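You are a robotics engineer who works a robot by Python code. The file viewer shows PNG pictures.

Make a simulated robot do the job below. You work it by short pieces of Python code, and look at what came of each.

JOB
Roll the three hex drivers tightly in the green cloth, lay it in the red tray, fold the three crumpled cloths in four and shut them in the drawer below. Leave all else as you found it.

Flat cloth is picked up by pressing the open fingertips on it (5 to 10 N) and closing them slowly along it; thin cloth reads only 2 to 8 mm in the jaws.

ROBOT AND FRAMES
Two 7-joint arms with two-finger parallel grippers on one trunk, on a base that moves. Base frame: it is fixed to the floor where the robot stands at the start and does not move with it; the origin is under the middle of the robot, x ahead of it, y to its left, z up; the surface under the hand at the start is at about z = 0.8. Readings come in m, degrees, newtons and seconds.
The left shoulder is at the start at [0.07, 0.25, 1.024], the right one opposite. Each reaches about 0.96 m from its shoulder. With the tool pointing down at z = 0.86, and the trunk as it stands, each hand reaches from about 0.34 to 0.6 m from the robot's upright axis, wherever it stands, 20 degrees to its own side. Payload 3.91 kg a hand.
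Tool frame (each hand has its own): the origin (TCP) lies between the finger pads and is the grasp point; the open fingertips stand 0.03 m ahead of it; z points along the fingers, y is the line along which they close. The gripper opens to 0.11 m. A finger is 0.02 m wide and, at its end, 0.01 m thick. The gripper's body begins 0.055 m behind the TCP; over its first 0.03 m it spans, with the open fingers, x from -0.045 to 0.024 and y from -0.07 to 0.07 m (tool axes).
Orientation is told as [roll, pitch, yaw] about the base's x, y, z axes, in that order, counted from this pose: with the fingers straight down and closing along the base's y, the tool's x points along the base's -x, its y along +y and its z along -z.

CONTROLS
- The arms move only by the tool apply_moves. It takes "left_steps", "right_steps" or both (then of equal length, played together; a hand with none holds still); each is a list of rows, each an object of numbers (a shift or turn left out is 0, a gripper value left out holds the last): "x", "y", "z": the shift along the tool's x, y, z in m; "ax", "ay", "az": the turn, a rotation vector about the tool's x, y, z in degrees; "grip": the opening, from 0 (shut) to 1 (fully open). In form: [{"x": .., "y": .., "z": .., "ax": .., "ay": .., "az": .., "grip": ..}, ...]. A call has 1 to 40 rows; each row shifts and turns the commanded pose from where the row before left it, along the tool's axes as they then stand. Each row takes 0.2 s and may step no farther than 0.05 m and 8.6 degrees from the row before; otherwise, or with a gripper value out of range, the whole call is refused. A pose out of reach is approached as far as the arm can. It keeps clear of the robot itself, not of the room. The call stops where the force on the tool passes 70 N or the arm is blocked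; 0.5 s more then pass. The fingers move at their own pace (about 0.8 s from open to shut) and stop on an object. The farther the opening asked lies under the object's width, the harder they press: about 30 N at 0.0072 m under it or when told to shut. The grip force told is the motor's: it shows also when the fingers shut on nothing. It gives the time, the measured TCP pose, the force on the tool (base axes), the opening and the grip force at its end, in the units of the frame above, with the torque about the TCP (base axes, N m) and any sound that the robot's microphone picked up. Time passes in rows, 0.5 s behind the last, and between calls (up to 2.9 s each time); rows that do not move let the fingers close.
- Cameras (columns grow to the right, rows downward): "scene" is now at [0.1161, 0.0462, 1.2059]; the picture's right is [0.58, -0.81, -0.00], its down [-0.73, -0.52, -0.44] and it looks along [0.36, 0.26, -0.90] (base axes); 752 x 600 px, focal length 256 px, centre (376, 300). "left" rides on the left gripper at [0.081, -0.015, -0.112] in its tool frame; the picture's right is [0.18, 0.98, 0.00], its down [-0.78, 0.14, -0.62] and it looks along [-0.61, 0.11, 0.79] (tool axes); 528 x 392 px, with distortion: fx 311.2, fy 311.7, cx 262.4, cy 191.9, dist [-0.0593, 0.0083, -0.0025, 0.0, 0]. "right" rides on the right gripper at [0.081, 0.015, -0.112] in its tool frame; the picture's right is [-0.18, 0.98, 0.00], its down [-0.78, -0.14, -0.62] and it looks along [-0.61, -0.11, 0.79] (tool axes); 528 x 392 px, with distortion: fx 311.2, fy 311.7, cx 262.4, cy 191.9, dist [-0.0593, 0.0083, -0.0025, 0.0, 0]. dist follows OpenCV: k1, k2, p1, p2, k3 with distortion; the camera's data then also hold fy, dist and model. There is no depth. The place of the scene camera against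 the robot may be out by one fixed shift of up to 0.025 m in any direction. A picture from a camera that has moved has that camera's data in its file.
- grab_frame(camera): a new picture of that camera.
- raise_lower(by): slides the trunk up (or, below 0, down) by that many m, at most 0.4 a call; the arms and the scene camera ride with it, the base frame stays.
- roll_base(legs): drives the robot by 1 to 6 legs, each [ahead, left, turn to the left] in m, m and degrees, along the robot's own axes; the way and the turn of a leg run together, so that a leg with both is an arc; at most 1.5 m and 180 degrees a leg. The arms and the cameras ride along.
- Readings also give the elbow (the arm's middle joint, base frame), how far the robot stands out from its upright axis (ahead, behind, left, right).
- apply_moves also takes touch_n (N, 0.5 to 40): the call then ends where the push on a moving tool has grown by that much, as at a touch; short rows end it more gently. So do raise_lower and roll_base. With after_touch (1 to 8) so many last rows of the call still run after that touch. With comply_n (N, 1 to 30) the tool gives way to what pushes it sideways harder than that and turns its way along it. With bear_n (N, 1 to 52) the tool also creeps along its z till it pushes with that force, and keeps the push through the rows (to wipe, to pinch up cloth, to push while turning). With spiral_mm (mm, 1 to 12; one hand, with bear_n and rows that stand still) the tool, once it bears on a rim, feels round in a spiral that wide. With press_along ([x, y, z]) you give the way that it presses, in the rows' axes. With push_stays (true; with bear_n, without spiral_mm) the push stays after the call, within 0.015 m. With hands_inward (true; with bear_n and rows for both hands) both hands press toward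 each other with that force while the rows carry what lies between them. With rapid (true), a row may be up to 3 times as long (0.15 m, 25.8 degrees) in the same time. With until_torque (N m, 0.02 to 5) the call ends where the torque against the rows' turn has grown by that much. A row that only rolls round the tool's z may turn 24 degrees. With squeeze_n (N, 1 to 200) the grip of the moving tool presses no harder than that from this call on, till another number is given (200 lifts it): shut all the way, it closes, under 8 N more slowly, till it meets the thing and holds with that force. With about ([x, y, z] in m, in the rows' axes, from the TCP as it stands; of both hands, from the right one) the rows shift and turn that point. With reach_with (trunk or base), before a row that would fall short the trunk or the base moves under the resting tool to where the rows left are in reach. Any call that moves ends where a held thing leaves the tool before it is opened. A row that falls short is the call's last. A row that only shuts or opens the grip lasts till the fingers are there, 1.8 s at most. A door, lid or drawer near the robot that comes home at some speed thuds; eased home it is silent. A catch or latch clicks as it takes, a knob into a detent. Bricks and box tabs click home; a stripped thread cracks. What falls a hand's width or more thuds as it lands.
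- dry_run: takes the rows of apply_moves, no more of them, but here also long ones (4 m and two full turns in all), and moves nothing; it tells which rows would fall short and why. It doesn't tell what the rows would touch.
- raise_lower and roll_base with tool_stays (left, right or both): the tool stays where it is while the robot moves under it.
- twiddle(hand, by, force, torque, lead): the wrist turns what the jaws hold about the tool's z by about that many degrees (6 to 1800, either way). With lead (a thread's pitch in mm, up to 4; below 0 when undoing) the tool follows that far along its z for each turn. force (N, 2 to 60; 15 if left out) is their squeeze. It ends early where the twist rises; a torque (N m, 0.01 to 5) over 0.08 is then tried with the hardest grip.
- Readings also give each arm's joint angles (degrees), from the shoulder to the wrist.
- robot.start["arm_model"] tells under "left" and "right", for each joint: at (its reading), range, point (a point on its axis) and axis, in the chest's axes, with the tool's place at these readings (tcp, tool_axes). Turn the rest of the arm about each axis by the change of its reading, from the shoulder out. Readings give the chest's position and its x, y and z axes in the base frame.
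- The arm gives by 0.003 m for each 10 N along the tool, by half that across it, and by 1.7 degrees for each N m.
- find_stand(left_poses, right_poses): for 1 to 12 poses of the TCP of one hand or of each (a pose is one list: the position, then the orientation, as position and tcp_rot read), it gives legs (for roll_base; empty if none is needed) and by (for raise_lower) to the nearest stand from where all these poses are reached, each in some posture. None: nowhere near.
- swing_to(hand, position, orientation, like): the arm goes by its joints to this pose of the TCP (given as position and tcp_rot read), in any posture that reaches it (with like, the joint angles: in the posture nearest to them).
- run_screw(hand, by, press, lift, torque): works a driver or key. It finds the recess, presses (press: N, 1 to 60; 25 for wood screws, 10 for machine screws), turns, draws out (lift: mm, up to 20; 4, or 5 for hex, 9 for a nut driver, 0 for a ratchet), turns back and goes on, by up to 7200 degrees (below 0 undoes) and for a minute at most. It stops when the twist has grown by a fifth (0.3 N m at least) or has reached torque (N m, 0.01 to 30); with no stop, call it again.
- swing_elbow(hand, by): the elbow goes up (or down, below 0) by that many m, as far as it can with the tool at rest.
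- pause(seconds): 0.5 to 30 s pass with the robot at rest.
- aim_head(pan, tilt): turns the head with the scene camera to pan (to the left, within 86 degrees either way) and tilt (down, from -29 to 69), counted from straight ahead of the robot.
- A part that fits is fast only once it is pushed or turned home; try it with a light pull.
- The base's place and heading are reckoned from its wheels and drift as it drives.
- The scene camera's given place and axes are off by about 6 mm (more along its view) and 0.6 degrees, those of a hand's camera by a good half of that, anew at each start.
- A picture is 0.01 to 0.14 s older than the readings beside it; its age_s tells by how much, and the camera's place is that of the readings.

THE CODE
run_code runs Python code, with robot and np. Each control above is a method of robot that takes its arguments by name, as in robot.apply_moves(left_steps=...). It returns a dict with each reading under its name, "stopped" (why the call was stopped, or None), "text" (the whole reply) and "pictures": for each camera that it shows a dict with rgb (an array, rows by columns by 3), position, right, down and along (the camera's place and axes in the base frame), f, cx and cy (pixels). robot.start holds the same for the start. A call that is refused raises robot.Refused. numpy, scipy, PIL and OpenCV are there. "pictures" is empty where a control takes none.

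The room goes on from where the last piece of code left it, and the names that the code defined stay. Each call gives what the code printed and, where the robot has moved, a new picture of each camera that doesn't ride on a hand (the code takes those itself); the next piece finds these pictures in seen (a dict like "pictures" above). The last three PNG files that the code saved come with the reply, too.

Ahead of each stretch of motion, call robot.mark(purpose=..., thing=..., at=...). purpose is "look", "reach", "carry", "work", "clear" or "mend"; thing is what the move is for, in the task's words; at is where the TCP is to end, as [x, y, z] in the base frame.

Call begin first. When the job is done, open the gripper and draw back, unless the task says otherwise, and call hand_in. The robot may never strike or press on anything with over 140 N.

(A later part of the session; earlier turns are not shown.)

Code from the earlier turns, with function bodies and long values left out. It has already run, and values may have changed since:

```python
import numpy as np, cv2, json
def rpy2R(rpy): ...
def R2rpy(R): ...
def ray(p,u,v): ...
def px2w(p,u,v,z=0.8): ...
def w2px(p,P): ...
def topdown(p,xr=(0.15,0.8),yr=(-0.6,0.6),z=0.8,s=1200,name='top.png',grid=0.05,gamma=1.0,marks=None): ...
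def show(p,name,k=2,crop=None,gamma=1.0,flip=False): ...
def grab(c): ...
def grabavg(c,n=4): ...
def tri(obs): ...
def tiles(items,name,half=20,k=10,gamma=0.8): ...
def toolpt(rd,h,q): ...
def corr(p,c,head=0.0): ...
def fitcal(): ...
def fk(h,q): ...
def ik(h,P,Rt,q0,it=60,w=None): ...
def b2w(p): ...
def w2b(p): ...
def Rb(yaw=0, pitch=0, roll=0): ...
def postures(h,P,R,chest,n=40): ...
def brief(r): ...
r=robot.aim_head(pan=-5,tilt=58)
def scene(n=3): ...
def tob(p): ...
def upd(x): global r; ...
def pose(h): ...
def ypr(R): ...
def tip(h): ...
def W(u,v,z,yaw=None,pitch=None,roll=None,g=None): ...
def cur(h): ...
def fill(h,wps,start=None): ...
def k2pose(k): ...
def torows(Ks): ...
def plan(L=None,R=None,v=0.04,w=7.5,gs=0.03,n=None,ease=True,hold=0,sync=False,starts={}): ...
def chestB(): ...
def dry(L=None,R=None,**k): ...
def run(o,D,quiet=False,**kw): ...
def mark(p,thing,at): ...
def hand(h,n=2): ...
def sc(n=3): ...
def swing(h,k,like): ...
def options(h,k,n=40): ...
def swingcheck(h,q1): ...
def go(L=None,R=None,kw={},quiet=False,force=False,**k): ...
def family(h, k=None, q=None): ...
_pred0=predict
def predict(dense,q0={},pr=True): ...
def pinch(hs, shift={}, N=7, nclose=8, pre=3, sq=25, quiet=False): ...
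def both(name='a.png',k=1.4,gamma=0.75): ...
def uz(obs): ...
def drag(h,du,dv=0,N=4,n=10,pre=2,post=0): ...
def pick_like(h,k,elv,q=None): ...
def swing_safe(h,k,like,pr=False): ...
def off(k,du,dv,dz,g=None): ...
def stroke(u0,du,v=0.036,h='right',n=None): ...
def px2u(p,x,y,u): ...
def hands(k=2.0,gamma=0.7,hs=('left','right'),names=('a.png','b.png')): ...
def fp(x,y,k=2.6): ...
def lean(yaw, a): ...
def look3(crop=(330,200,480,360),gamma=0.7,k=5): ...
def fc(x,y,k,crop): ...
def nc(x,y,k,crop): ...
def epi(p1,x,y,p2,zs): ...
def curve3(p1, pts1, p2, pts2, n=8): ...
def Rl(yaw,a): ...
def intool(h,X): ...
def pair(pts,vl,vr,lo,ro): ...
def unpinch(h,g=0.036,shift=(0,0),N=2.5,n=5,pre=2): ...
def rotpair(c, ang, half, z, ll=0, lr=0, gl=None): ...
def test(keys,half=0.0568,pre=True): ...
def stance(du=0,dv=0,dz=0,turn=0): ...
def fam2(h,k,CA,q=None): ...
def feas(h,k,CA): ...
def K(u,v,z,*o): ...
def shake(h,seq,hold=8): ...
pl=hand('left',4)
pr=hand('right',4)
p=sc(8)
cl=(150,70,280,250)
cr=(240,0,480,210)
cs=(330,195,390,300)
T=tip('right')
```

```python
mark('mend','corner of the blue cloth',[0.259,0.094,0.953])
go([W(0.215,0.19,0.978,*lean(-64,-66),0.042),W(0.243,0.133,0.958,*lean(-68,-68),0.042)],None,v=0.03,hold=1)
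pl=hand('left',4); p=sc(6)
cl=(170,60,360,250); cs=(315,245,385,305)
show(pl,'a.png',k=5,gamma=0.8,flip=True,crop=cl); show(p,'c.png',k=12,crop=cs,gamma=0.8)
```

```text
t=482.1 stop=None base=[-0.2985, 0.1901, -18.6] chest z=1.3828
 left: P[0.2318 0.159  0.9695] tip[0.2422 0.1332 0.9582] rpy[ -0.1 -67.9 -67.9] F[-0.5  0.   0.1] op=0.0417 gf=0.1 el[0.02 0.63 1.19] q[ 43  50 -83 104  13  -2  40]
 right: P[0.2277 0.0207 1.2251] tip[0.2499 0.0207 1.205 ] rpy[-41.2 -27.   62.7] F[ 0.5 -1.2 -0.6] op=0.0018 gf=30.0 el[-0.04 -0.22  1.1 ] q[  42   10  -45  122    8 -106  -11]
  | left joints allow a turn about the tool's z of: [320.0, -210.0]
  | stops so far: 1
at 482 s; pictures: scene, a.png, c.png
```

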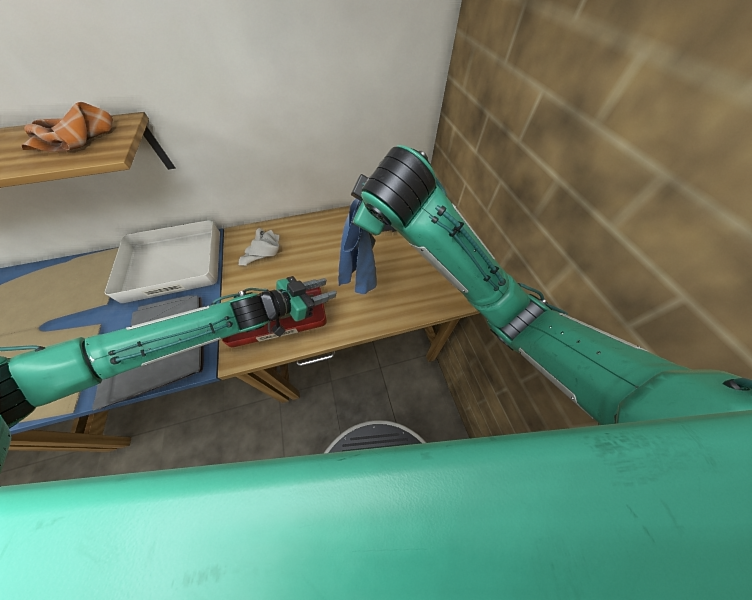

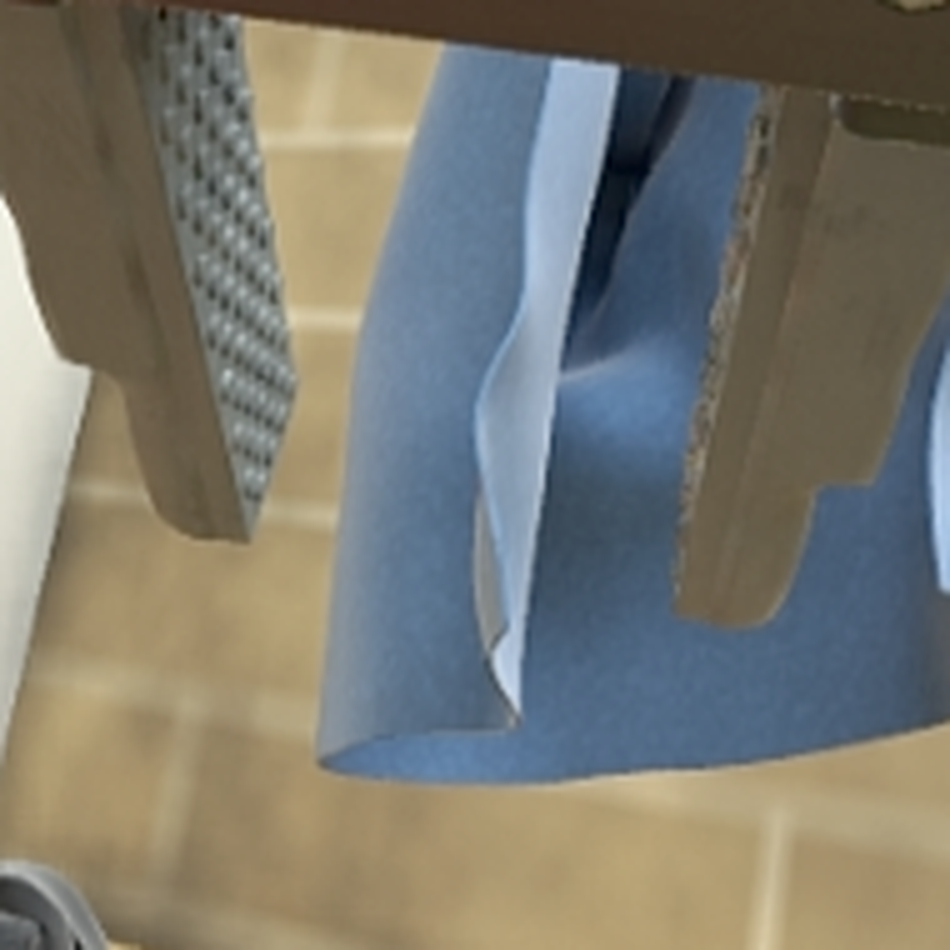

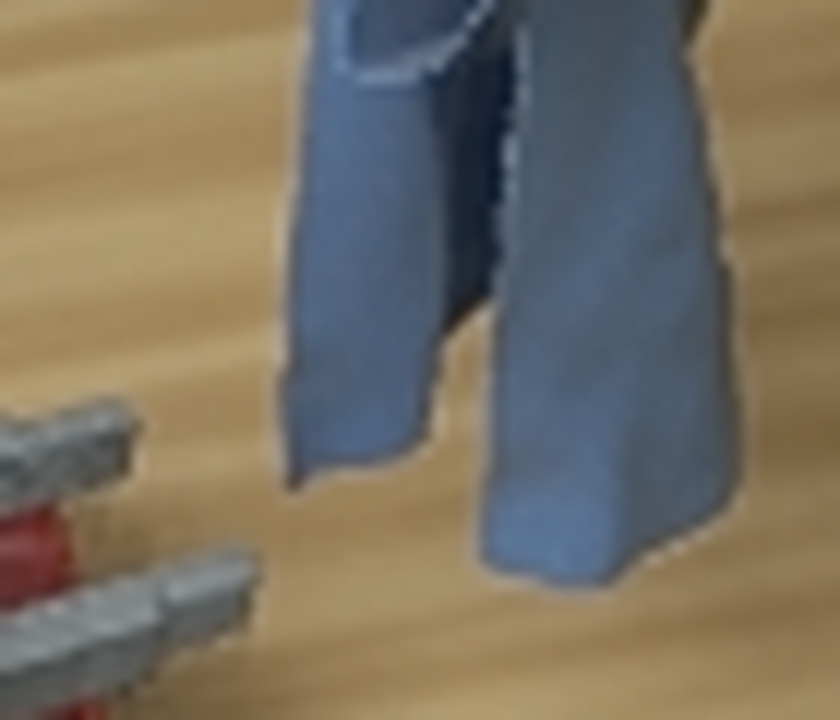

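```python
X,e=tri([(pl,*fc(510,628,5,cl)),(p,*nc(291,492,12,cs))]); print(X.round(4),e,intool('left',X).round(4))
go([W(0.2575,0.0945,0.9535)],None,v=0.02)
pl=hand('left',2); show(pl,'a.png',k=4,gamma=0.8,flip=True,crop=cl)
go([W(0.2575,0.0945,0.9535,g=0)],None,n=2,hold=1,kw=dict(squeeze_n=200))
pl=hand('left',2); show(pl,'b.png',k=4,gamma=0.8,flip=True,crop=cl)
```

```text
[0.2484 0.1091 0.9477] [array([-0.3, -0.2]), array([-0. , -0.1])] [ 0.0005 -0.0033  0.0268]
t=483.4 stop=None base=[-0.2985, 0.1901, -18.6] chest z=1.3827
 left: P[0.247  0.1203 0.965 ] tip[0.2574 0.0945 0.9537] rpy[  0.  -67.8 -68. ] F[-0.7  0.1  0.2] op=0.0417 gf=0.0 el[0.05 0.6  1.17] q[ 45  45 -84 100  14  -3  40]
 right: P[0.2278 0.0203 1.2251] tip[0.2501 0.0203 1.205 ] rpy[-41.2 -27.   62.7] F[ 0.3 -1.3 -0.7] op=0.0018 gf=30.0 el[-0.04 -0.22  1.1 ] q[  42   10  -45  122    8 -106  -11]
  | left joints allow a turn about the tool's z of: [330.0, -240.0]
  | stops so far: 1
t=484.5 stop=None base=[-0.2985, 0.1901, -18.6] chest z=1.3827
 left: P[0.2472 0.1199 0.9649] tip[0.2576 0.0941 0.9536] rpy[ -0.4 -67.9 -67.6] F[-0.7 -0.   0.1] op=0.0018 gf=30.3 el[0.05 0.6  1.17] q[ 45  45 -84 100  14  -3  40]
 right: P[0.2278 0.0203 1.225 ] tip[0.2501 0.0203 1.2049] rpy[-41.2 -27.   62.6] F[ 0.3 -1.4 -0.7] op=0.0018 gf=30.1 el[-0.04 -0.22  1.1 ] q[  42   10  -45  122    8 -106  -11]
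  | left joints allow a turn about the tool's z of: [330.0, -240.0]
  | stops so far: 1
at 485 s; pictures: scene, a.png, b.png
```

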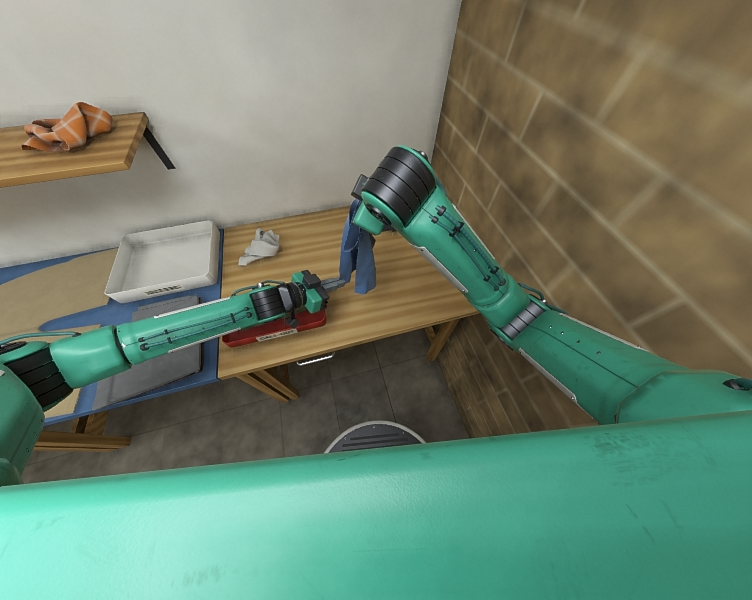

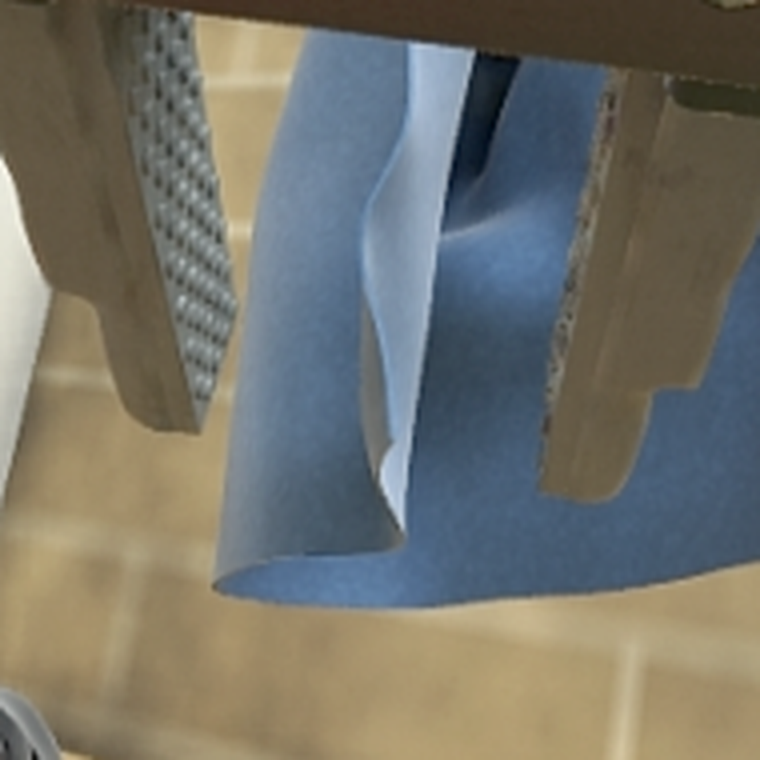

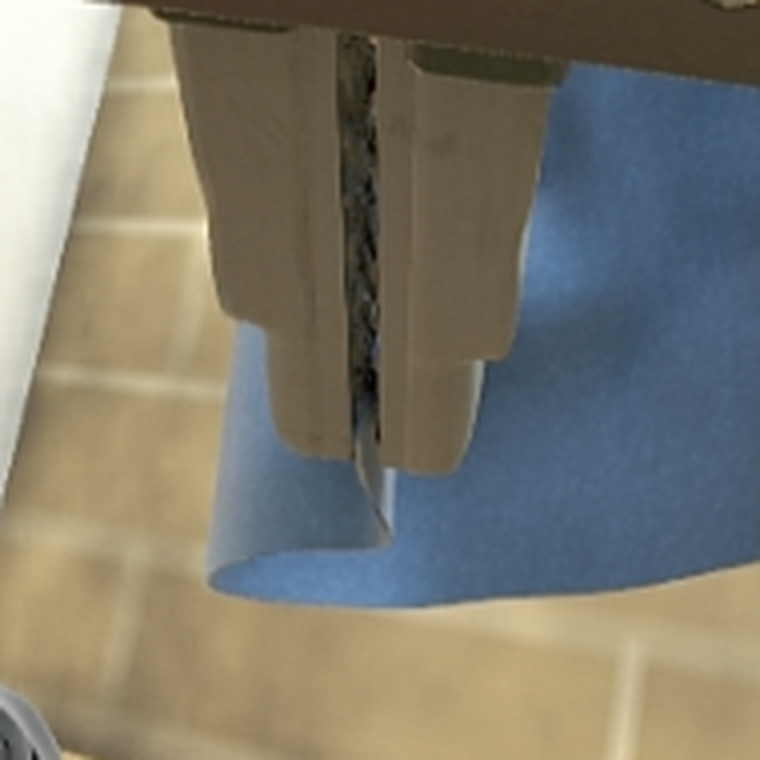

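```python
print(cur('left').round(3),cur('right').round(3))
L=[W(0.315,0.115,1.01,-100,-30,-40),W(0.335,0.10,1.08,-125,-36,-22),W(0.335,0.07,1.15,-150,-42,-12),W(0.33,0.05,1.215,-165,-45,-8)]
R=[W(0.19,-0.005,1.16,40,-50,0,0),W(0.165,-0.015,1.08,25,-55,0,0.0),W(0.145,-0.005,1.0,12,-60,0,0.042),W(0.15,0.015,0.95,*lean(5,-66),0.042)]
o,D=dry(L,R,sync=True)
print(np.linalg.norm(D['left'][:,:3]-D['right'][:,:3],axis=1).round(3),D['right'][:,6].round(3))
```

```text
[  0.258   0.094   0.954 -42.842 -42.655 -59.233   0.   ] [  0.25    0.02    1.205  52.284 -47.902   0.008   0.   ]
20 rows: every row is in reach
 model left err 0.0001 elbow v 0.3 0.6 zmin 1.17 j6 39 end [0.08 0.3  1.65] [ 135.   -2. -146.  108.   64.  -38.  -34.]
 model right err 0.0002 elbow v -0.25 -0.21 zmin 1.0 j6 106 end [-0.35 -0.21  1.  ] [ -7.  18. -42. 117. -33. -45.  45.]
  shelf distance 0.34
[0.262 0.263 0.264 0.262 0.259 0.254 0.248 0.241 0.235 0.23  0.223 0.213
 0.207 0.205 0.208 0.217 0.232 0.252 0.279 0.306 0.322] [0.    0.    0.    0.    0.    0.    0.    0.    0.    0.    0.    0.
 0.    0.    0.003 0.018 0.034 0.042 0.042 0.042 0.042]
at 485 s; pictures: scene
```

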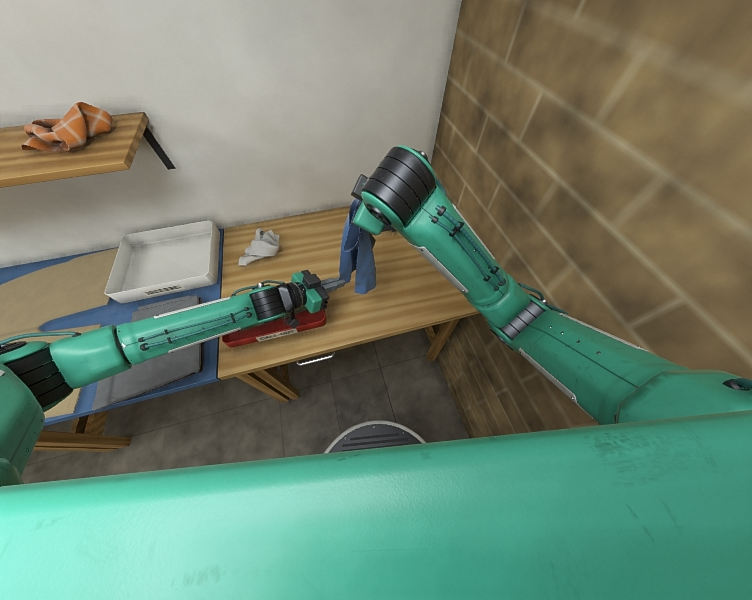

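```python
L=[W(0.30,0.11,1.0,*lean(-75,-35)),W(0.325,0.10,1.07,-105,-20,-20),W(0.335,0.07,1.14,-135,-27,-17),W(0.33,0.05,1.21,-155,-35,-15)]
R=[W(0.205,0.0,1.155,40,-50,0,0),W(0.175,-0.005,1.08,25,-55,0,0.0),W(0.155,0.005,1.0,12,-60,0,0.042),W(0.15,0.015,0.95,*lean(5,-66),0.042)]
o,D=dry(L,R,sync=True)
print(np.linalg.norm(D['left'][:,:3]-D['right'][:,:3],axis=1).round(3),D['right'][:,6].round(3))
```

```text
22 rows: every row is in reach
 model left err 0.0073 elbow v 0.35 0.6 zmin 1.17 j6 30 end [0.1  0.35 1.64] [ 132.    7. -143.  106. -106.   30.  140.]
 model right err 0.0002 elbow v -0.24 -0.22 zmin 1.0 j6 105 end [-0.35 -0.22  1.  ] [ -7.  18. -43. 117. -33. -45.  46.]
  shelf distance 0.334
[0.262 0.261 0.258 0.252 0.246 0.238 0.23  0.222 0.214 0.205 0.196 0.188
 0.183 0.182 0.185 0.192 0.202 0.218 0.236 0.258 0.284 0.306 0.318] [0.    0.    0.    0.    0.    0.    0.    0.    0.    0.    0.    0.
 0.    0.    0.001 0.01  0.024 0.036 0.042 0.042 0.042 0.042 0.042]
at 485 s; pictures: scene
```

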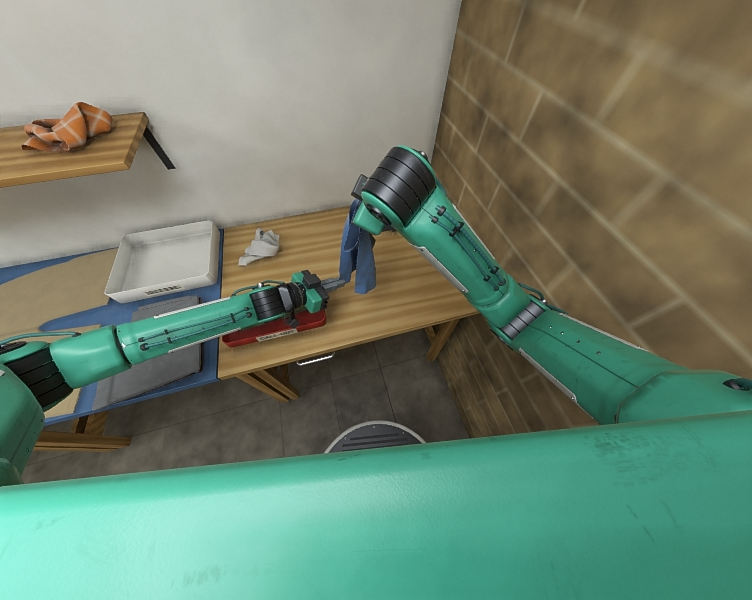

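```python
f=family('left')
for q,e in f:
    if e[2]<1.15:
        res=_pred0({'left':D['left']},{'left':q},False); qq=res['left']; C,A=chestB()
        print(e.round(2),q.round(),'->',(C+A@fk('left',qq)[2][3]).round(2),qq.round())
for q,e in family('left',D['left'][-1],[60,20,-60,100,30,-90,-70])[::2]: print('end',e.round(2),q.round())
```

```text
[-0.08  0.55  1.04] [ 13.  30. -37.  99.  72. -31. -44.] -> [0.17 0.46 1.28] [ 72.  24. -68. 106.  45. -88. -78.]
[-0.06  0.56  1.06] [ 17.  34. -44.  99.  73. -26. -41.] -> [0.17 0.46 1.29] [ 75.  25. -71. 106.  47. -86. -76.]
[-0.04  0.58  1.08] [ 21.  37. -50.  99.  74. -22. -37.] -> [0.17 0.47 1.31] [ 77.  26. -75. 106.  49. -84. -74.]
[-0.02  0.59  1.1 ] [ 25.  39. -56.  99.  74. -17. -34.] -> [0.18 0.47 1.32] [ 80.  27. -78. 106.  50. -82. -72.]
[-0.    0.59  1.12] [ 30.  41. -63.  99.  73. -13. -29.] -> [0.18 0.47 1.34] [ 82.  27. -81. 106.  51. -80. -71.]
[0.01 0.6  1.13] [ 34.  43. -68.  99.  71. -10. -24.] -> [0.18 0.47 1.35] [ 85.  27. -84. 106.  53. -78. -69.]
[0.02 0.6  1.14] [ 37.  43. -73.  99.  66.  -8. -18.] -> [0.18 0.48 1.37] [ 87.  28. -87. 106.  54. -76. -68.]
end [-0.01  0.18  1.09] [  36.  -22.  -12.  106.  -14. -107. -139.]
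end [0.02 0.24 1.09] [  38.  -13.  -19.  106.   -4. -108. -129.]
end [0.06 0.29 1.1 ] [  42.   -4.  -26.  106.    7. -108. -117.]
end [0.09 0.34 1.12] [  47.    5.  -35.  106.   18. -106. -106.]
end [0.12 0.39 1.16] [  53.   12.  -44.  106.   27. -102.  -96.]
end [0.15 0.43 1.21] [ 61.  19. -54. 106.  36. -96. -87.]
end [0.16 0.45 1.26] [ 70.  24. -66. 106.  44. -89. -79.]
end [0.18 0.47 1.32] [ 80.  27. -78. 106.  50. -82. -72.]
end [0.18 0.48 1.39] [ 90.  28. -90. 106.  56. -74. -66.]
end [0.17 0.47 1.45] [ 101.   27. -103.  106.   60.  -65.  -60.]
end [0.16 0.45 1.51] [ 111.   23. -115.  106.   65.  -56.  -55.]
end [0.14 0.42 1.57] [ 120.   18. -127.  106.   69.  -46.  -50.]
end [0.12 0.38 1.62] [ 128.   11. -138.  106.   72.  -35.  -44.]
at 485 s; pictures: none, as the robot has not moved
```

```python
mark('work','blue cloth',[0.33,0.05,1.21])
upd(robot.swing_elbow(hand='left',by=-0.08)); print(r['left_joint angles'])
o,D=dry(L,R,sync=True)
go(L,R,sync=True,hold=10)
def look3(cs=(300,190,420,320),k=8):
    global pl,pr,p
    pl=hand('left',3); pr=hand('right',3); p=sc(6)
    show(pl,'a.png',k=2,gamma=0.8,flip=True,crop=(0,0,528,280)); show(pr,'b.png',k=2,gamma=0.7,flip=True,crop=(0,0,528,280)); show(p,'c.png',k=k,crop=cs,gamma=0.7)
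look3()
```

```text
[25.3, 39.4, -56.6, 99.5, 72.9, -17.3, -32.7]
22 rows: every row is in reach
 model left err 0.0002 elbow v 0.47 0.59 zmin 1.1 j6 82 end [0.18 0.47 1.33] [ 80.  27. -78. 106.  50. -82. -72.]
 model right err 0.0002 elbow v -0.24 -0.22 zmin 1.0 j6 105 end [-0.35 -0.22  1.  ] [ -7.  18. -43. 117. -33. -45.  46.]
  shelf distance 0.351
t=494.1 stop=None base=[-0.2985, 0.1901, -18.6] chest z=1.3827
 left: P[0.3126 0.057  1.2337] tip[0.3292 0.0491 1.21  ] rpy[  29.1   25.4 -152.9] F[-0.2 -0.5 -0.1] op=0.0018 gf=30.3 el[0.17 0.47 1.32] q[ 80  27 -78 106  50 -82 -72]
 right: P[0.1239 0.0131 0.9622] tip[0.1513 0.0153 0.9501] rpy[ -0.2 -66.2   4.9] F[ 0.5 -2.  -0.8] op=0.042 gf=0.0 el[-0.35 -0.22  1.  ] q[ -7  18 -43 117 -34 -45  47]
  | left joints allow a turn about the tool's z of: [130.0, -270.0]
  | right joints allow a turn about the tool's z of: [90.0, -310.0]
  | stops so far: 1
at 496 s; pictures: scene, a.png, b.png, c.png
```

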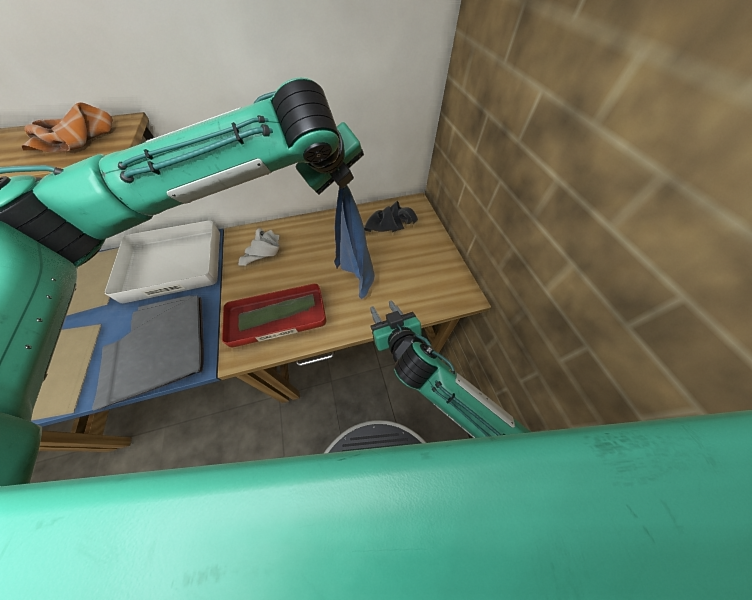

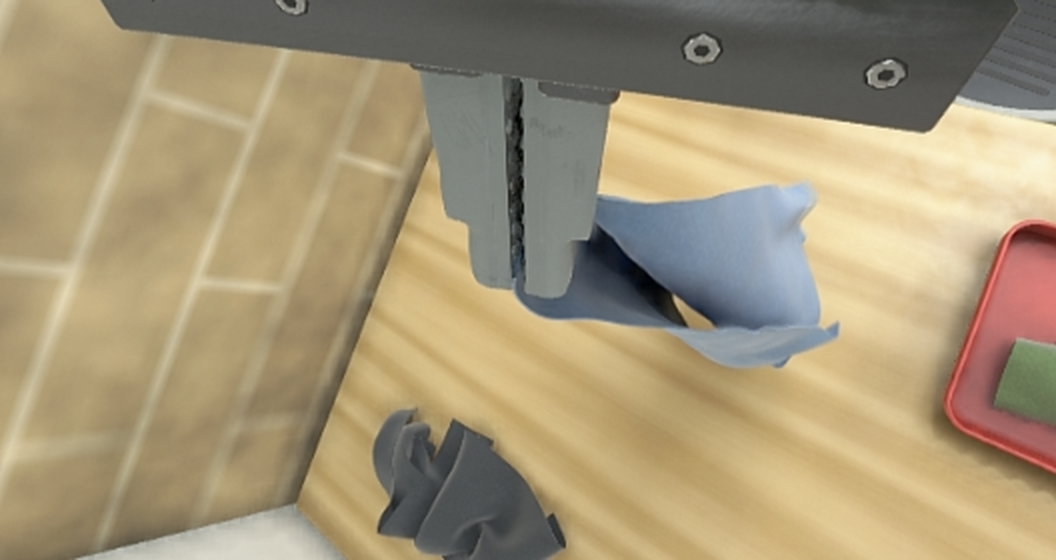

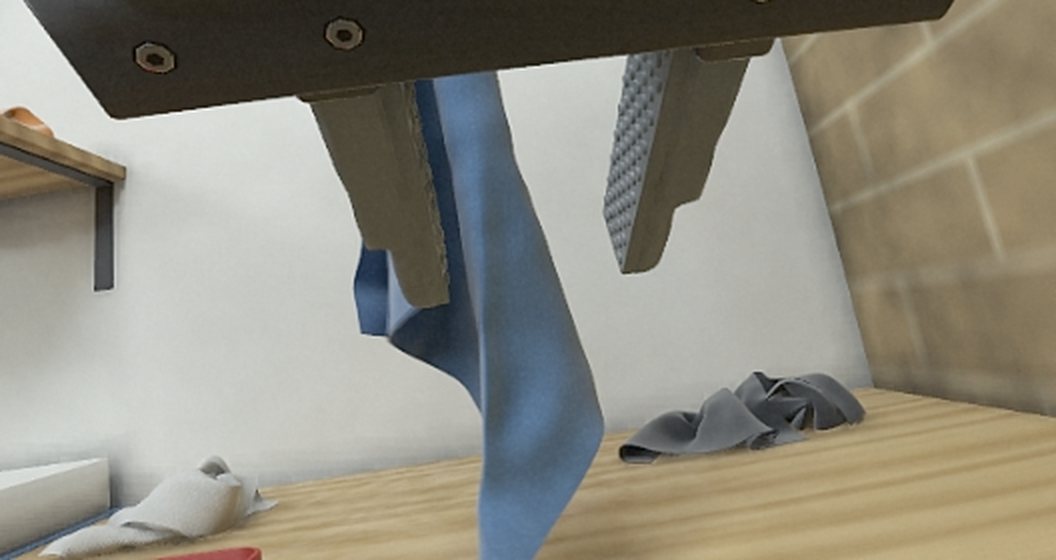

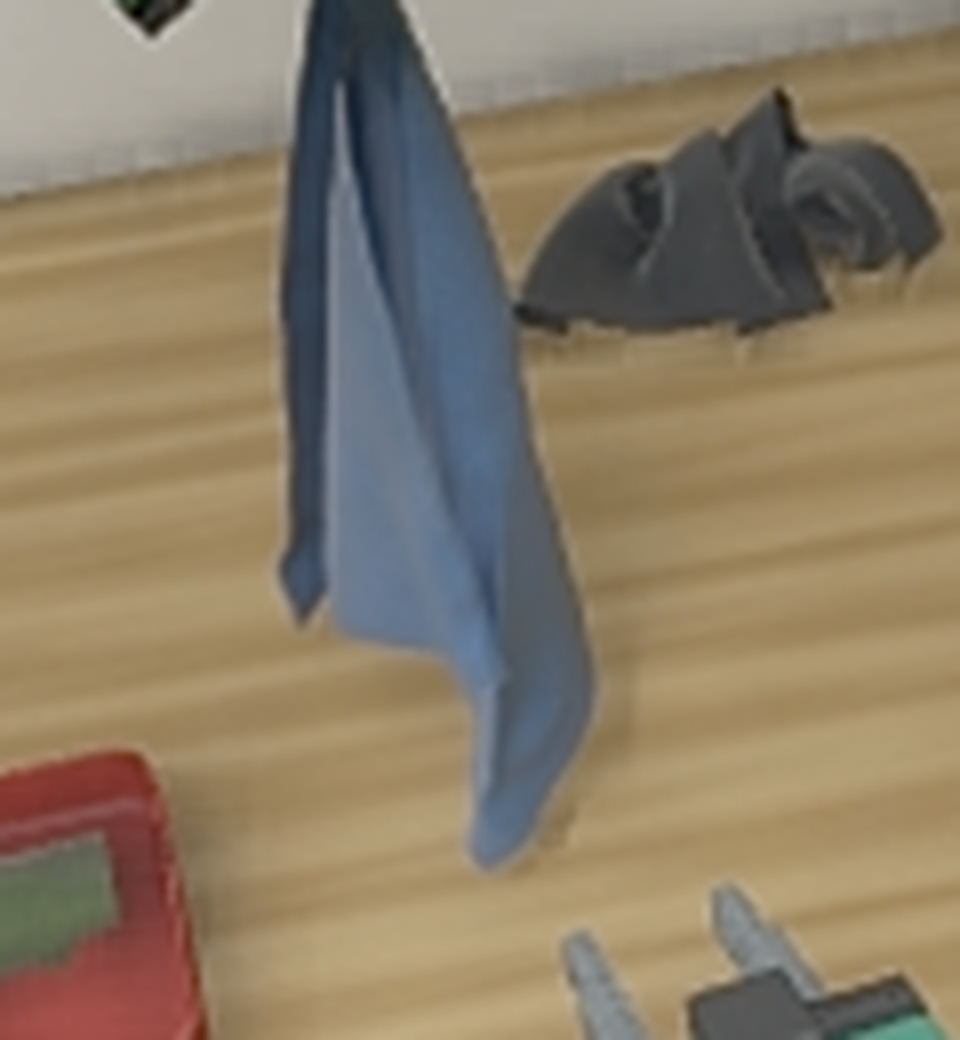

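```python
pl=hand('left',4); pr=hand('right',4); p=sc(8)
cl=(95,80,285,200); cr=(215,0,365,200); cs=(325,230,380,305)
show(pl,'a.png',k=6,gamma=0.9,flip=True,crop=cl); show(pr,'b.png',k=5,gamma=0.6,flip=True,crop=cr); show(p,'c.png',k=13,crop=cs,gamma=0.8)
```

```text
at 496 s; pictures: a.png, b.png, c.png
```

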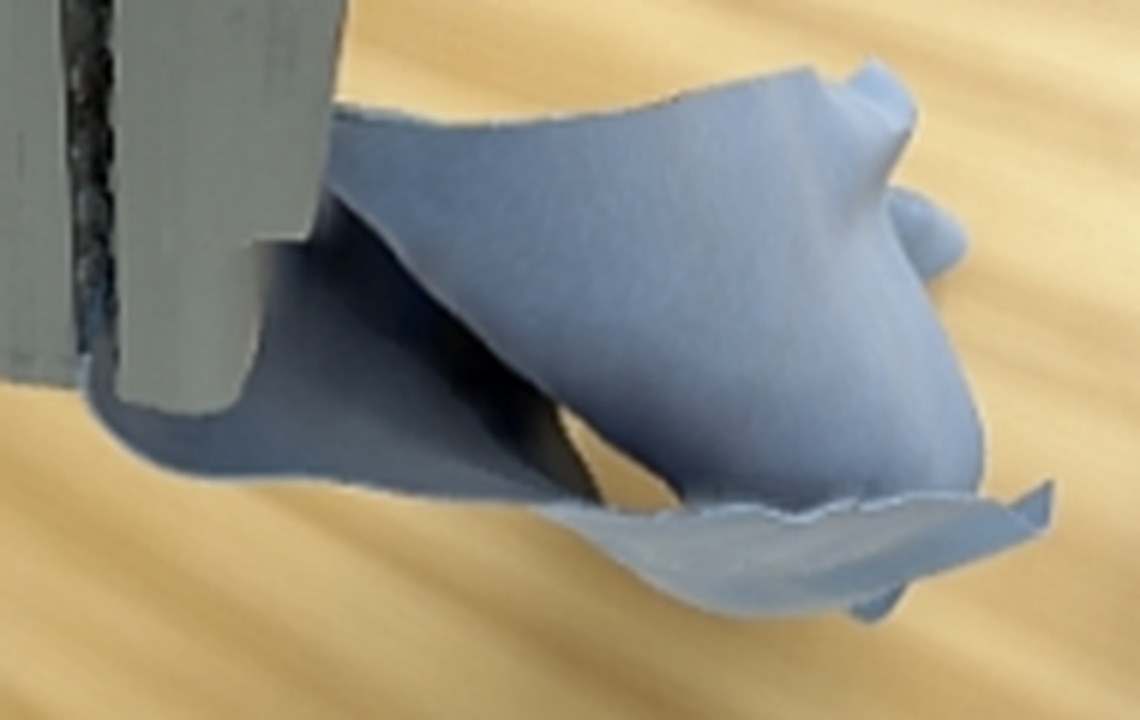

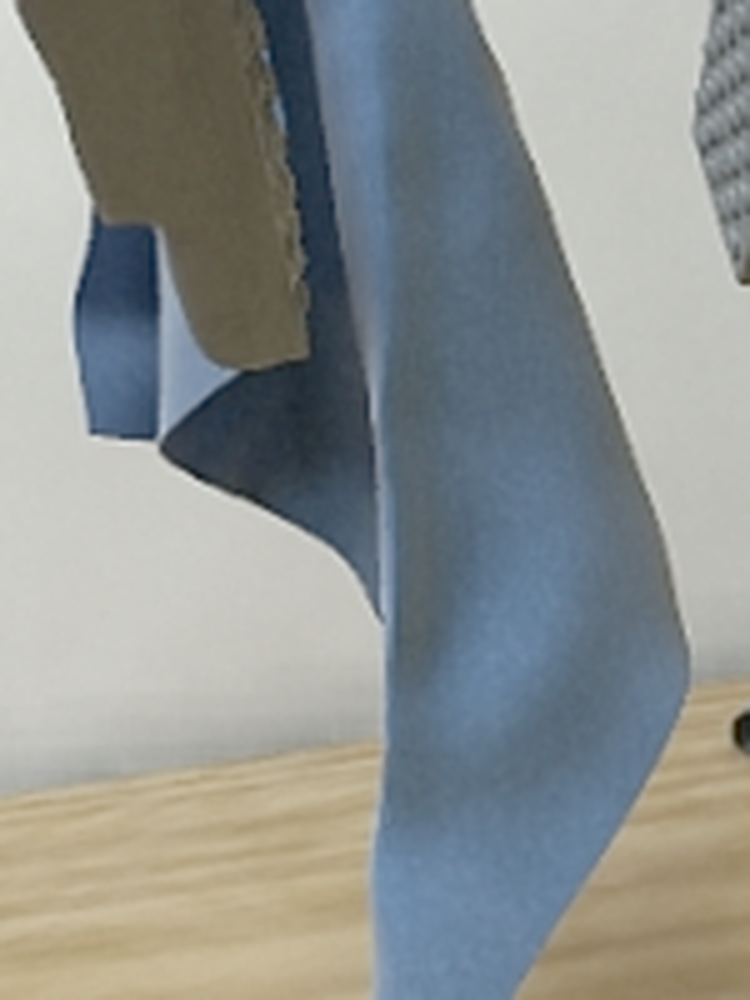

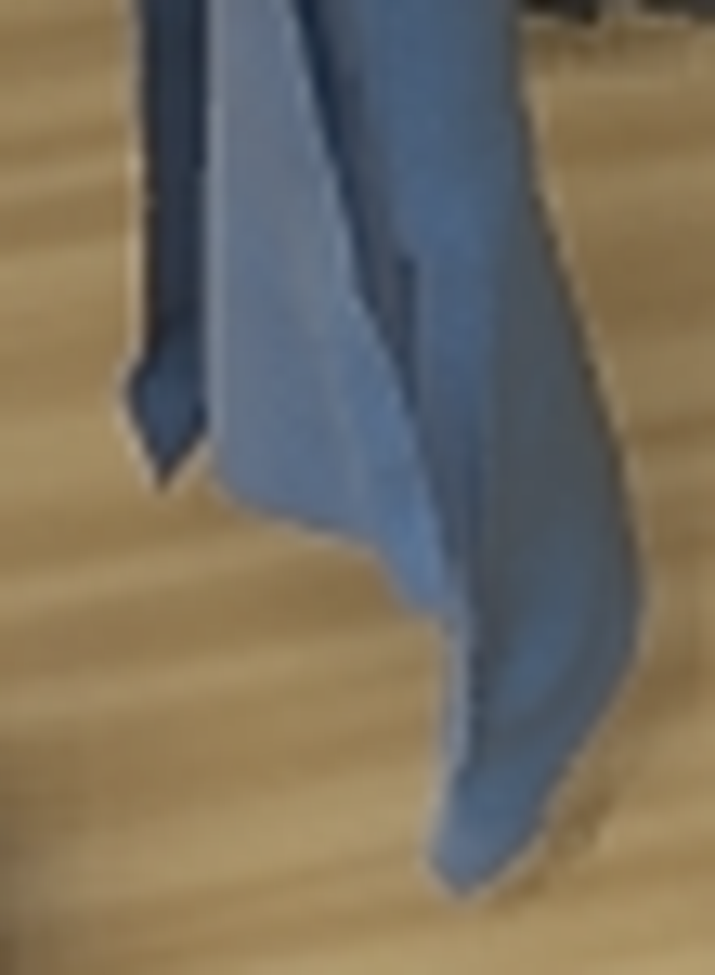

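```python
def rp(X): return ((np.array(cr[2:])-w2px(pr,X))*5).round()
E=curve3(pl,[fc(*a,6,cl) for a in [(460,125),(600,115),(700,90),(810,68)]],p,[nc(*a,13,cs) for a in [(200,-330),(280,0),(340,220),(400,380),(435,510),(455,615)]],5); print(E.round(3),[rp(x[:3]) for x in E])
for a,b in [((810,68),(455,615)),((875,60),(455,615)),((875,60),(440,615)),((912,120),(405,600)),((885,195),(375,545)),((985,450),(220,490)),((965,245),(460,895)),((1050,482),(160,490))]:
    X,e=tri([(pl,*fc(*a,6,cl)),(p,*nc(*b,13,cs))]); print(a,b,X.round(3),e,rp(X))
print(tri([(pl,*fc(985,450,6,cl)),(pr,*fc(162,445,5,cr))]))
```

```text
[[0.302 0.063 1.176 4.983]
 [0.299 0.067 1.176 0.879]
 [0.294 0.066 1.153 0.031]
 [0.284 0.063 1.116 0.032]
 [0.269 0.054 1.044 0.018]] [array([ 171., -598.]), array([ 152., -602.]), array([ 159., -533.]), array([ 179., -415.]), array([ 248., -133.])]
(810, 68) (455, 615) [0.256 0.039 0.958] [array([-5.5, -1.1]), array([ 2.1, -1.1])] [382. 291.]
(875, 60) (455, 615) [0.252 0.045 0.962] [array([-0.5, -0.1]), array([ 0.2, -0.1])] [340. 276.]
(875, 60) (440, 615) [0.252 0.047 0.963] [array([-1.8, -0.4]), array([ 0.7, -0.3])] [328. 269.]
(912, 120) (405, 600) [0.261 0.055 0.958] [array([-0.2, -0. ]), array([ 0.1, -0. ])] [294. 308.]
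(885, 195) (375, 545) [0.277 0.056 0.96 ] [array([-1.4, -0.3]), array([ 0.5, -0.2])] [297. 308.]
(985, 450) (220, 490) [0.318 0.086 0.94 ] [array([-0.4, -0.1]), array([ 0.2, -0.1])] [196. 441.]
(965, 245) (460, 895) [0.27  0.048 0.817] [array([0.9, 0.2]), array([-0.4,  0.1])] [ 457. 1169.]
(1050, 482) (160, 490) [0.319 0.099 0.943] [array([-0.6, -0.2]), array([ 0.2, -0.1])] [132. 436.]
(array([0.31683711, 0.08922269, 0.94061664]), [array([-3.3, -0.5]), array([-3.5,  1. ])])
at 496 s; pictures: none, as the robot has not moved
```

```python
pr0=pr; cr0=cr
mark('reach','second corner of the blue cloth',[0.268,0.053,0.97])
R=[W(0.213,0.037,0.976,*lean(18,-67),0.036)]
dry(None,R); go(None,R,v=0.03,hold=1)
pl=hand('left',4); pr=hand('right',4); p=sc(8)
cr=(170,50,350,250)
show(pl,'a.png',k=6,gamma=0.9,flip=True,crop=(75,80,265,240)); show(pr,'b.png',k=5,gamma=0.6,flip=True,crop=cr); show(p,'c.png',k=13,crop=cs,gamma=0.8)
```

```text
4 rows: every row is in reach
 model right err 0.0 elbow v -0.27 -0.22 zmin 1.0 j6 45 end [-0.26 -0.27  1.02] [  9.  23. -48. 112. -14. -41.  39.]
 GUARD ['right elbow at wall']
 model right err 0.0 elbow v -0.27 -0.22 zmin 1.0 j6 45 end [-0.26 -0.27  1.02] [  9.  23. -48. 112. -14. -41.  39.]
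 GUARD ['right elbow at wall']
Traceback (most recent call last):
  File "code183", line 4, in <module>
    dry(None,R); go(None,R,v=0.03,hold=1)
                 ~~^^^^^^^^^^^^^^^^^^^^^^
  File "code16", line 24, in go
    if predict(D,pr=False)['bad']: predict(D); raise Exception('GUARD')
                                               ^^^^^^^^^^^^^^^^^^^^^^^^
Exception: GUARD
at 496 s; pictures: scene
```

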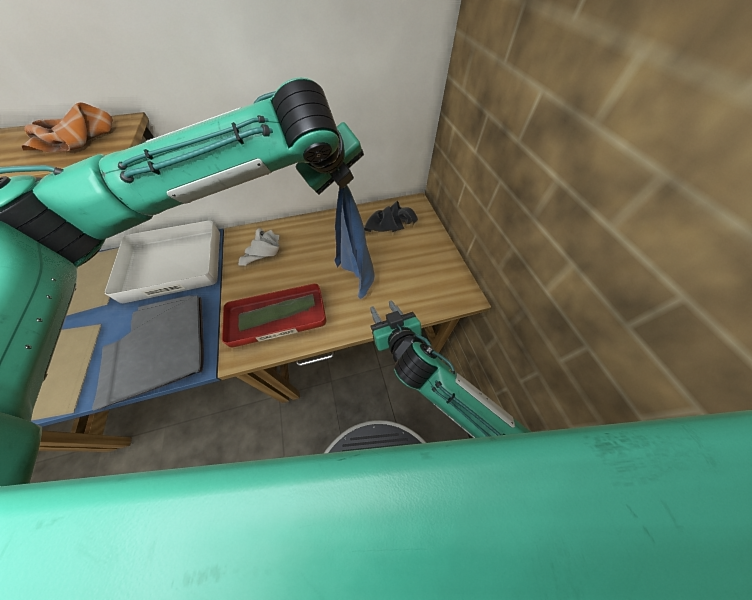

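```python
L=[W(0.33,0.05,1.21,-170,-35,-15)]
R=[W(0.205,0.05,0.976,*lean(10,-67),0.036)]
dry(L,R); go(L,R,v=0.02,w=3,hold=8)
pl=hand('left',4); pr=hand('right',4); p=sc(8)
cr=(170,50,350,250); cl=(75,60,265,220)
show(pl,'a.png',k=6,gamma=0.9,flip=True,crop=cl); show(pr,'b.png',k=5,gamma=0.6,flip=True,crop=cr); show(p,'c.png',k=13,crop=cs,gamma=0.8)
```

```text
4 rows: every row is in reach
 model left err 0.0001 elbow v 0.47 0.47 zmin 1.32 j6 82 end [0.18 0.47 1.34] [ 82.  27. -81. 106.  51. -80. -86.]
 model right err 0.0002 elbow v -0.22 -0.21 zmin 0.99 j6 47 end [-0.28 -0.21  0.99] [  4.  15. -46. 112. -25. -47.  41.]
  shelf distance 0.352
t=499.4 stop=None base=[-0.2985, 0.1901, -18.6] chest z=1.3827
 left: P[0.3141 0.0578 1.2342] tip[0.3306 0.05   1.2104] rpy[  21.1   31.8 -168.9] F[-0.4 -0.6  0. ] op=0.0018 gf=30.0 el[0.18 0.47 1.34] q[ 82  27 -80 106  52 -81 -86]
 right: P[0.1778 0.0457 0.9877] tip[0.205  0.0505 0.976 ] rpy[ -0.2 -67.   10.2] F[ 0.5 -1.9 -0.9] op=0.036 gf=0.1 el[-0.28 -0.21  0.99] q[  3  15 -46 113 -25 -46  41]
  | left joints allow a turn about the tool's z of: [120.0, -290.0]
  | right joints allow a turn about the tool's z of: [80.0, -310.0]
  | stops so far: 1
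at 499 s; pictures: scene, a.png, b.png, c.png
```

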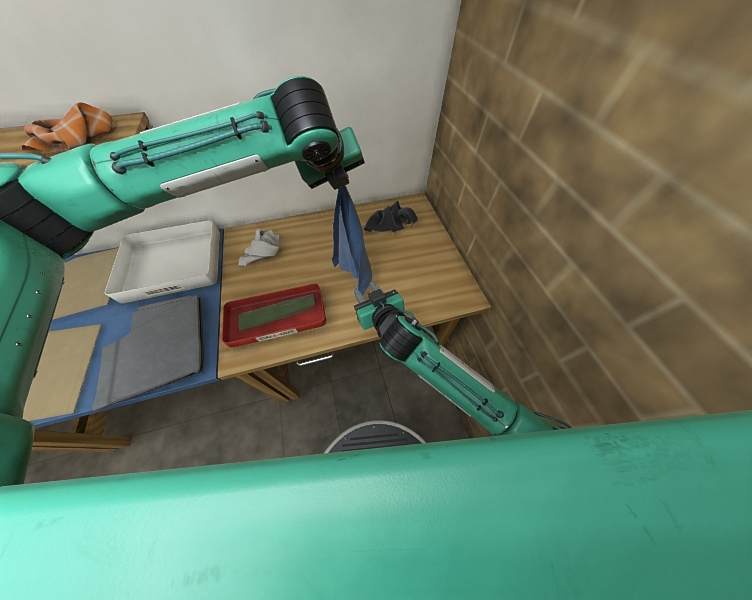

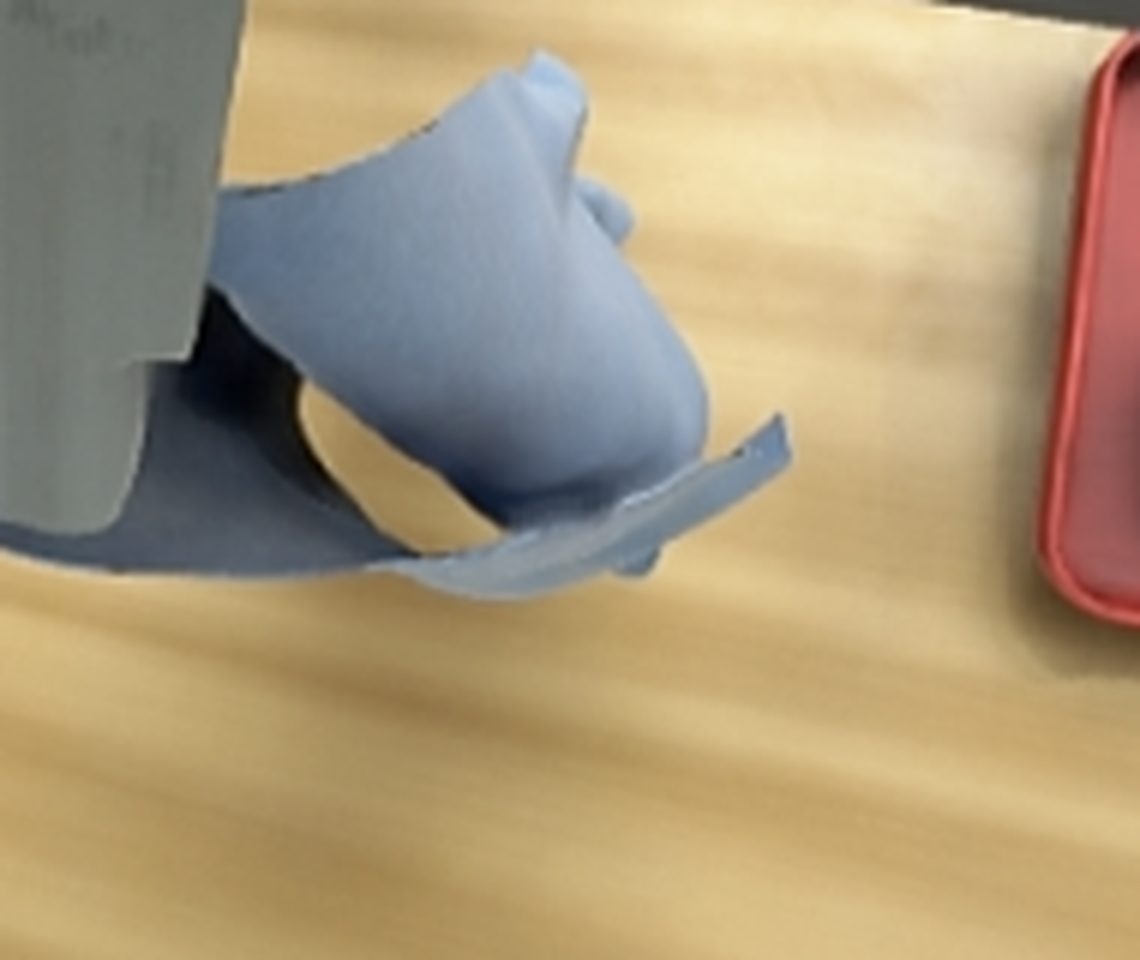

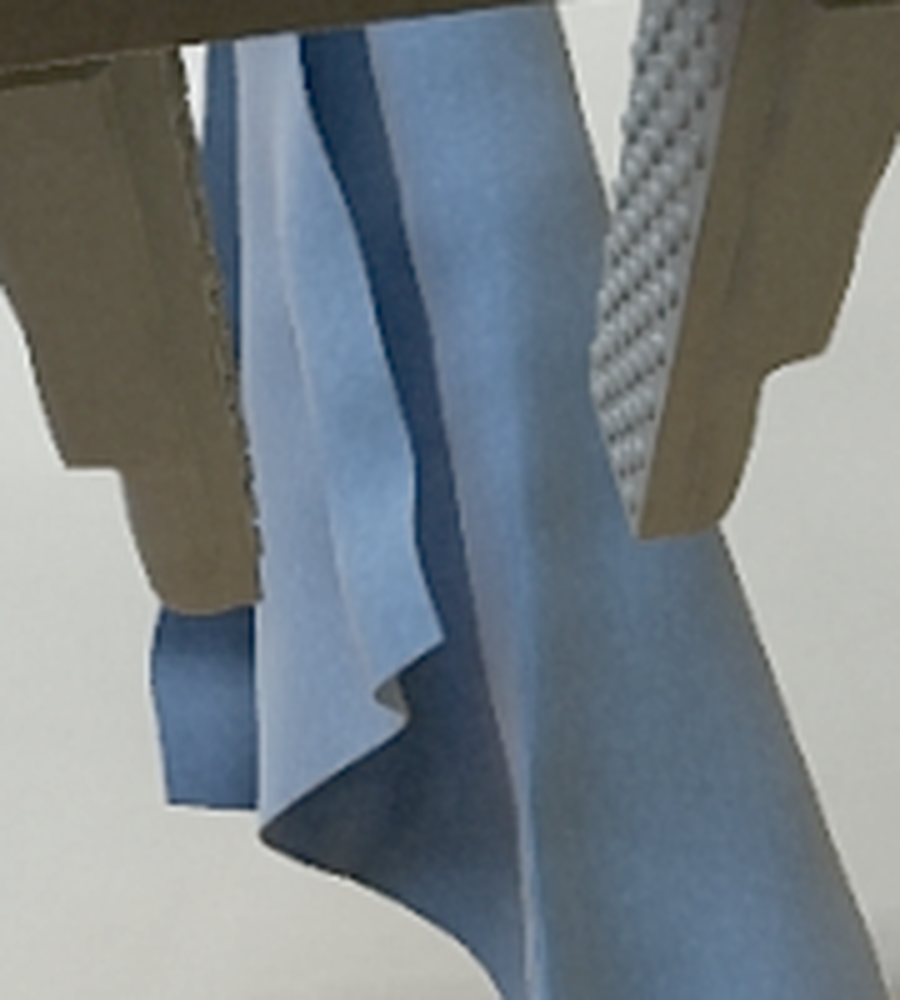

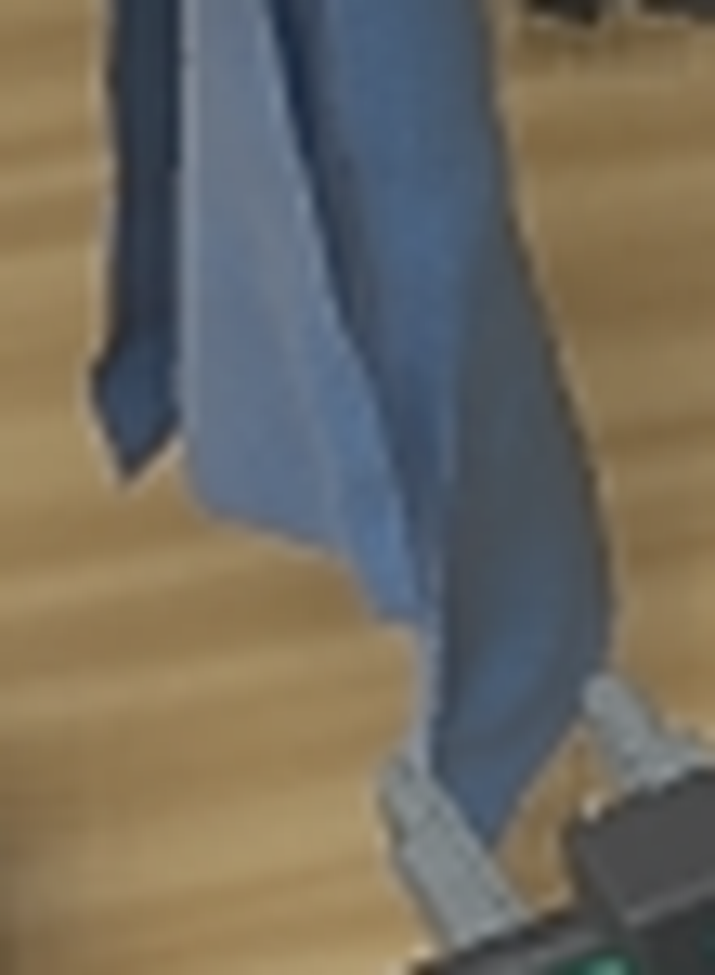

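```python
for a,b in [((540,48),(443,640)),((587,100),(375,697)),((572,195),(407,720)),((505,70),(414,470))]:
    X,e=tri([(pl,*fc(*a,6,cl)),(pr,*fc(*b,5,cr))]); print(a,b,X.round(4),e)
print(tri([(p,*nc(425,622,13,cs)),(pr,*fc(443,640,5,cr))]))
print('ridge',curve3(pr,[fc(*a,5,cr) for a in [(490,250),(520,500),(530,750),(535,950)]],p,[nc(*a,13,cs) for a in [(470,150),(450,400),(440,600),(440,790)]],5).round(3))
print('inner silhouette',curve3(pr,[fc(*a,5,cr) for a in [(420,290),(460,520),(495,710)]],p,[nc(*a,13,cs) for a in [(370,200),(400,400),(420,600),(418,750)]],4).round(3))
```

```text
(540, 48) (443, 640) [0.2504 0.055  0.9638] [array([-2.2,  0. ]), array([-3.8,  1.2])]
(587, 100) (375, 697) [0.2595 0.0657 0.9581] [array([-2.7,  0.1]), array([-4.6,  1.3])]
(572, 195) (407, 720) [0.2795 0.0644 0.9542] [array([-2.6,  0. ]), array([-4.2,  1.2])]
(505, 70) (414, 470) [0.2595 0.0543 0.9883] [array([-3.8, -0.1]), array([-5.9,  2. ])]
(array([0.24940618, 0.05515781, 0.9638476 ]), [array([-0.8,  0.3]), array([-3.5,  1.3])])
ridge [[0.258 0.043 1.017 0.003]
 [0.26  0.044 0.992 0.027]
 [0.26  0.046 0.967 0.048]
 [0.254 0.049 0.945 0.037]
 [0.247 0.052 0.924 0.025]]
inner silhouette [[0.252 0.053 1.011 0.027]
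 [0.252 0.053 0.991 0.018]
 [0.253 0.053 0.972 0.017]
 [0.257 0.053 0.953 0.017]]
at 499 s; pictures: none, as the robot has not moved
```

```python
go(None,[W(0.228,0.0615,0.973,g=0.03),W(0.245,0.0642,0.969),W(0.267,0.068,0.9675)],v=0.014,hold=1)
pl=hand('left',3); pr=hand('right',3)
cl=(75,100,265,260)
show(pl,'a.png',k=6,gamma=0.9,flip=True,crop=cl); show(pr,'b.png',k=5,gamma=0.6,flip=True,crop=cr)
```

```text
t=501.3 stop=None base=[-0.2985, 0.1901, -18.6] chest z=1.3829
 left: P[0.314  0.058  1.2343] tip[0.3306 0.0502 1.2105] rpy[  21.1   31.8 -168.9] F[-0.3 -0.6 -0.1] op=0.0018 gf=29.4 el[0.18 0.47 1.34] q[ 82  27 -80 106  52 -81 -86]
 right: P[0.2401 0.064  0.9788] tip[0.2673 0.0688 0.967 ] rpy[ -0.3 -66.9  10.3] F[ 0.5 -2.  -0.7] op=0.0309 gf=0.1 el[-0.23 -0.19  1.  ] q[ 10  10 -46 103 -23 -44  41]
  | right joints allow a turn about the tool's z of: [70.0, -310.0]
  | stops so far: 1
at 501 s; pictures: scene, a.png, b.png
```

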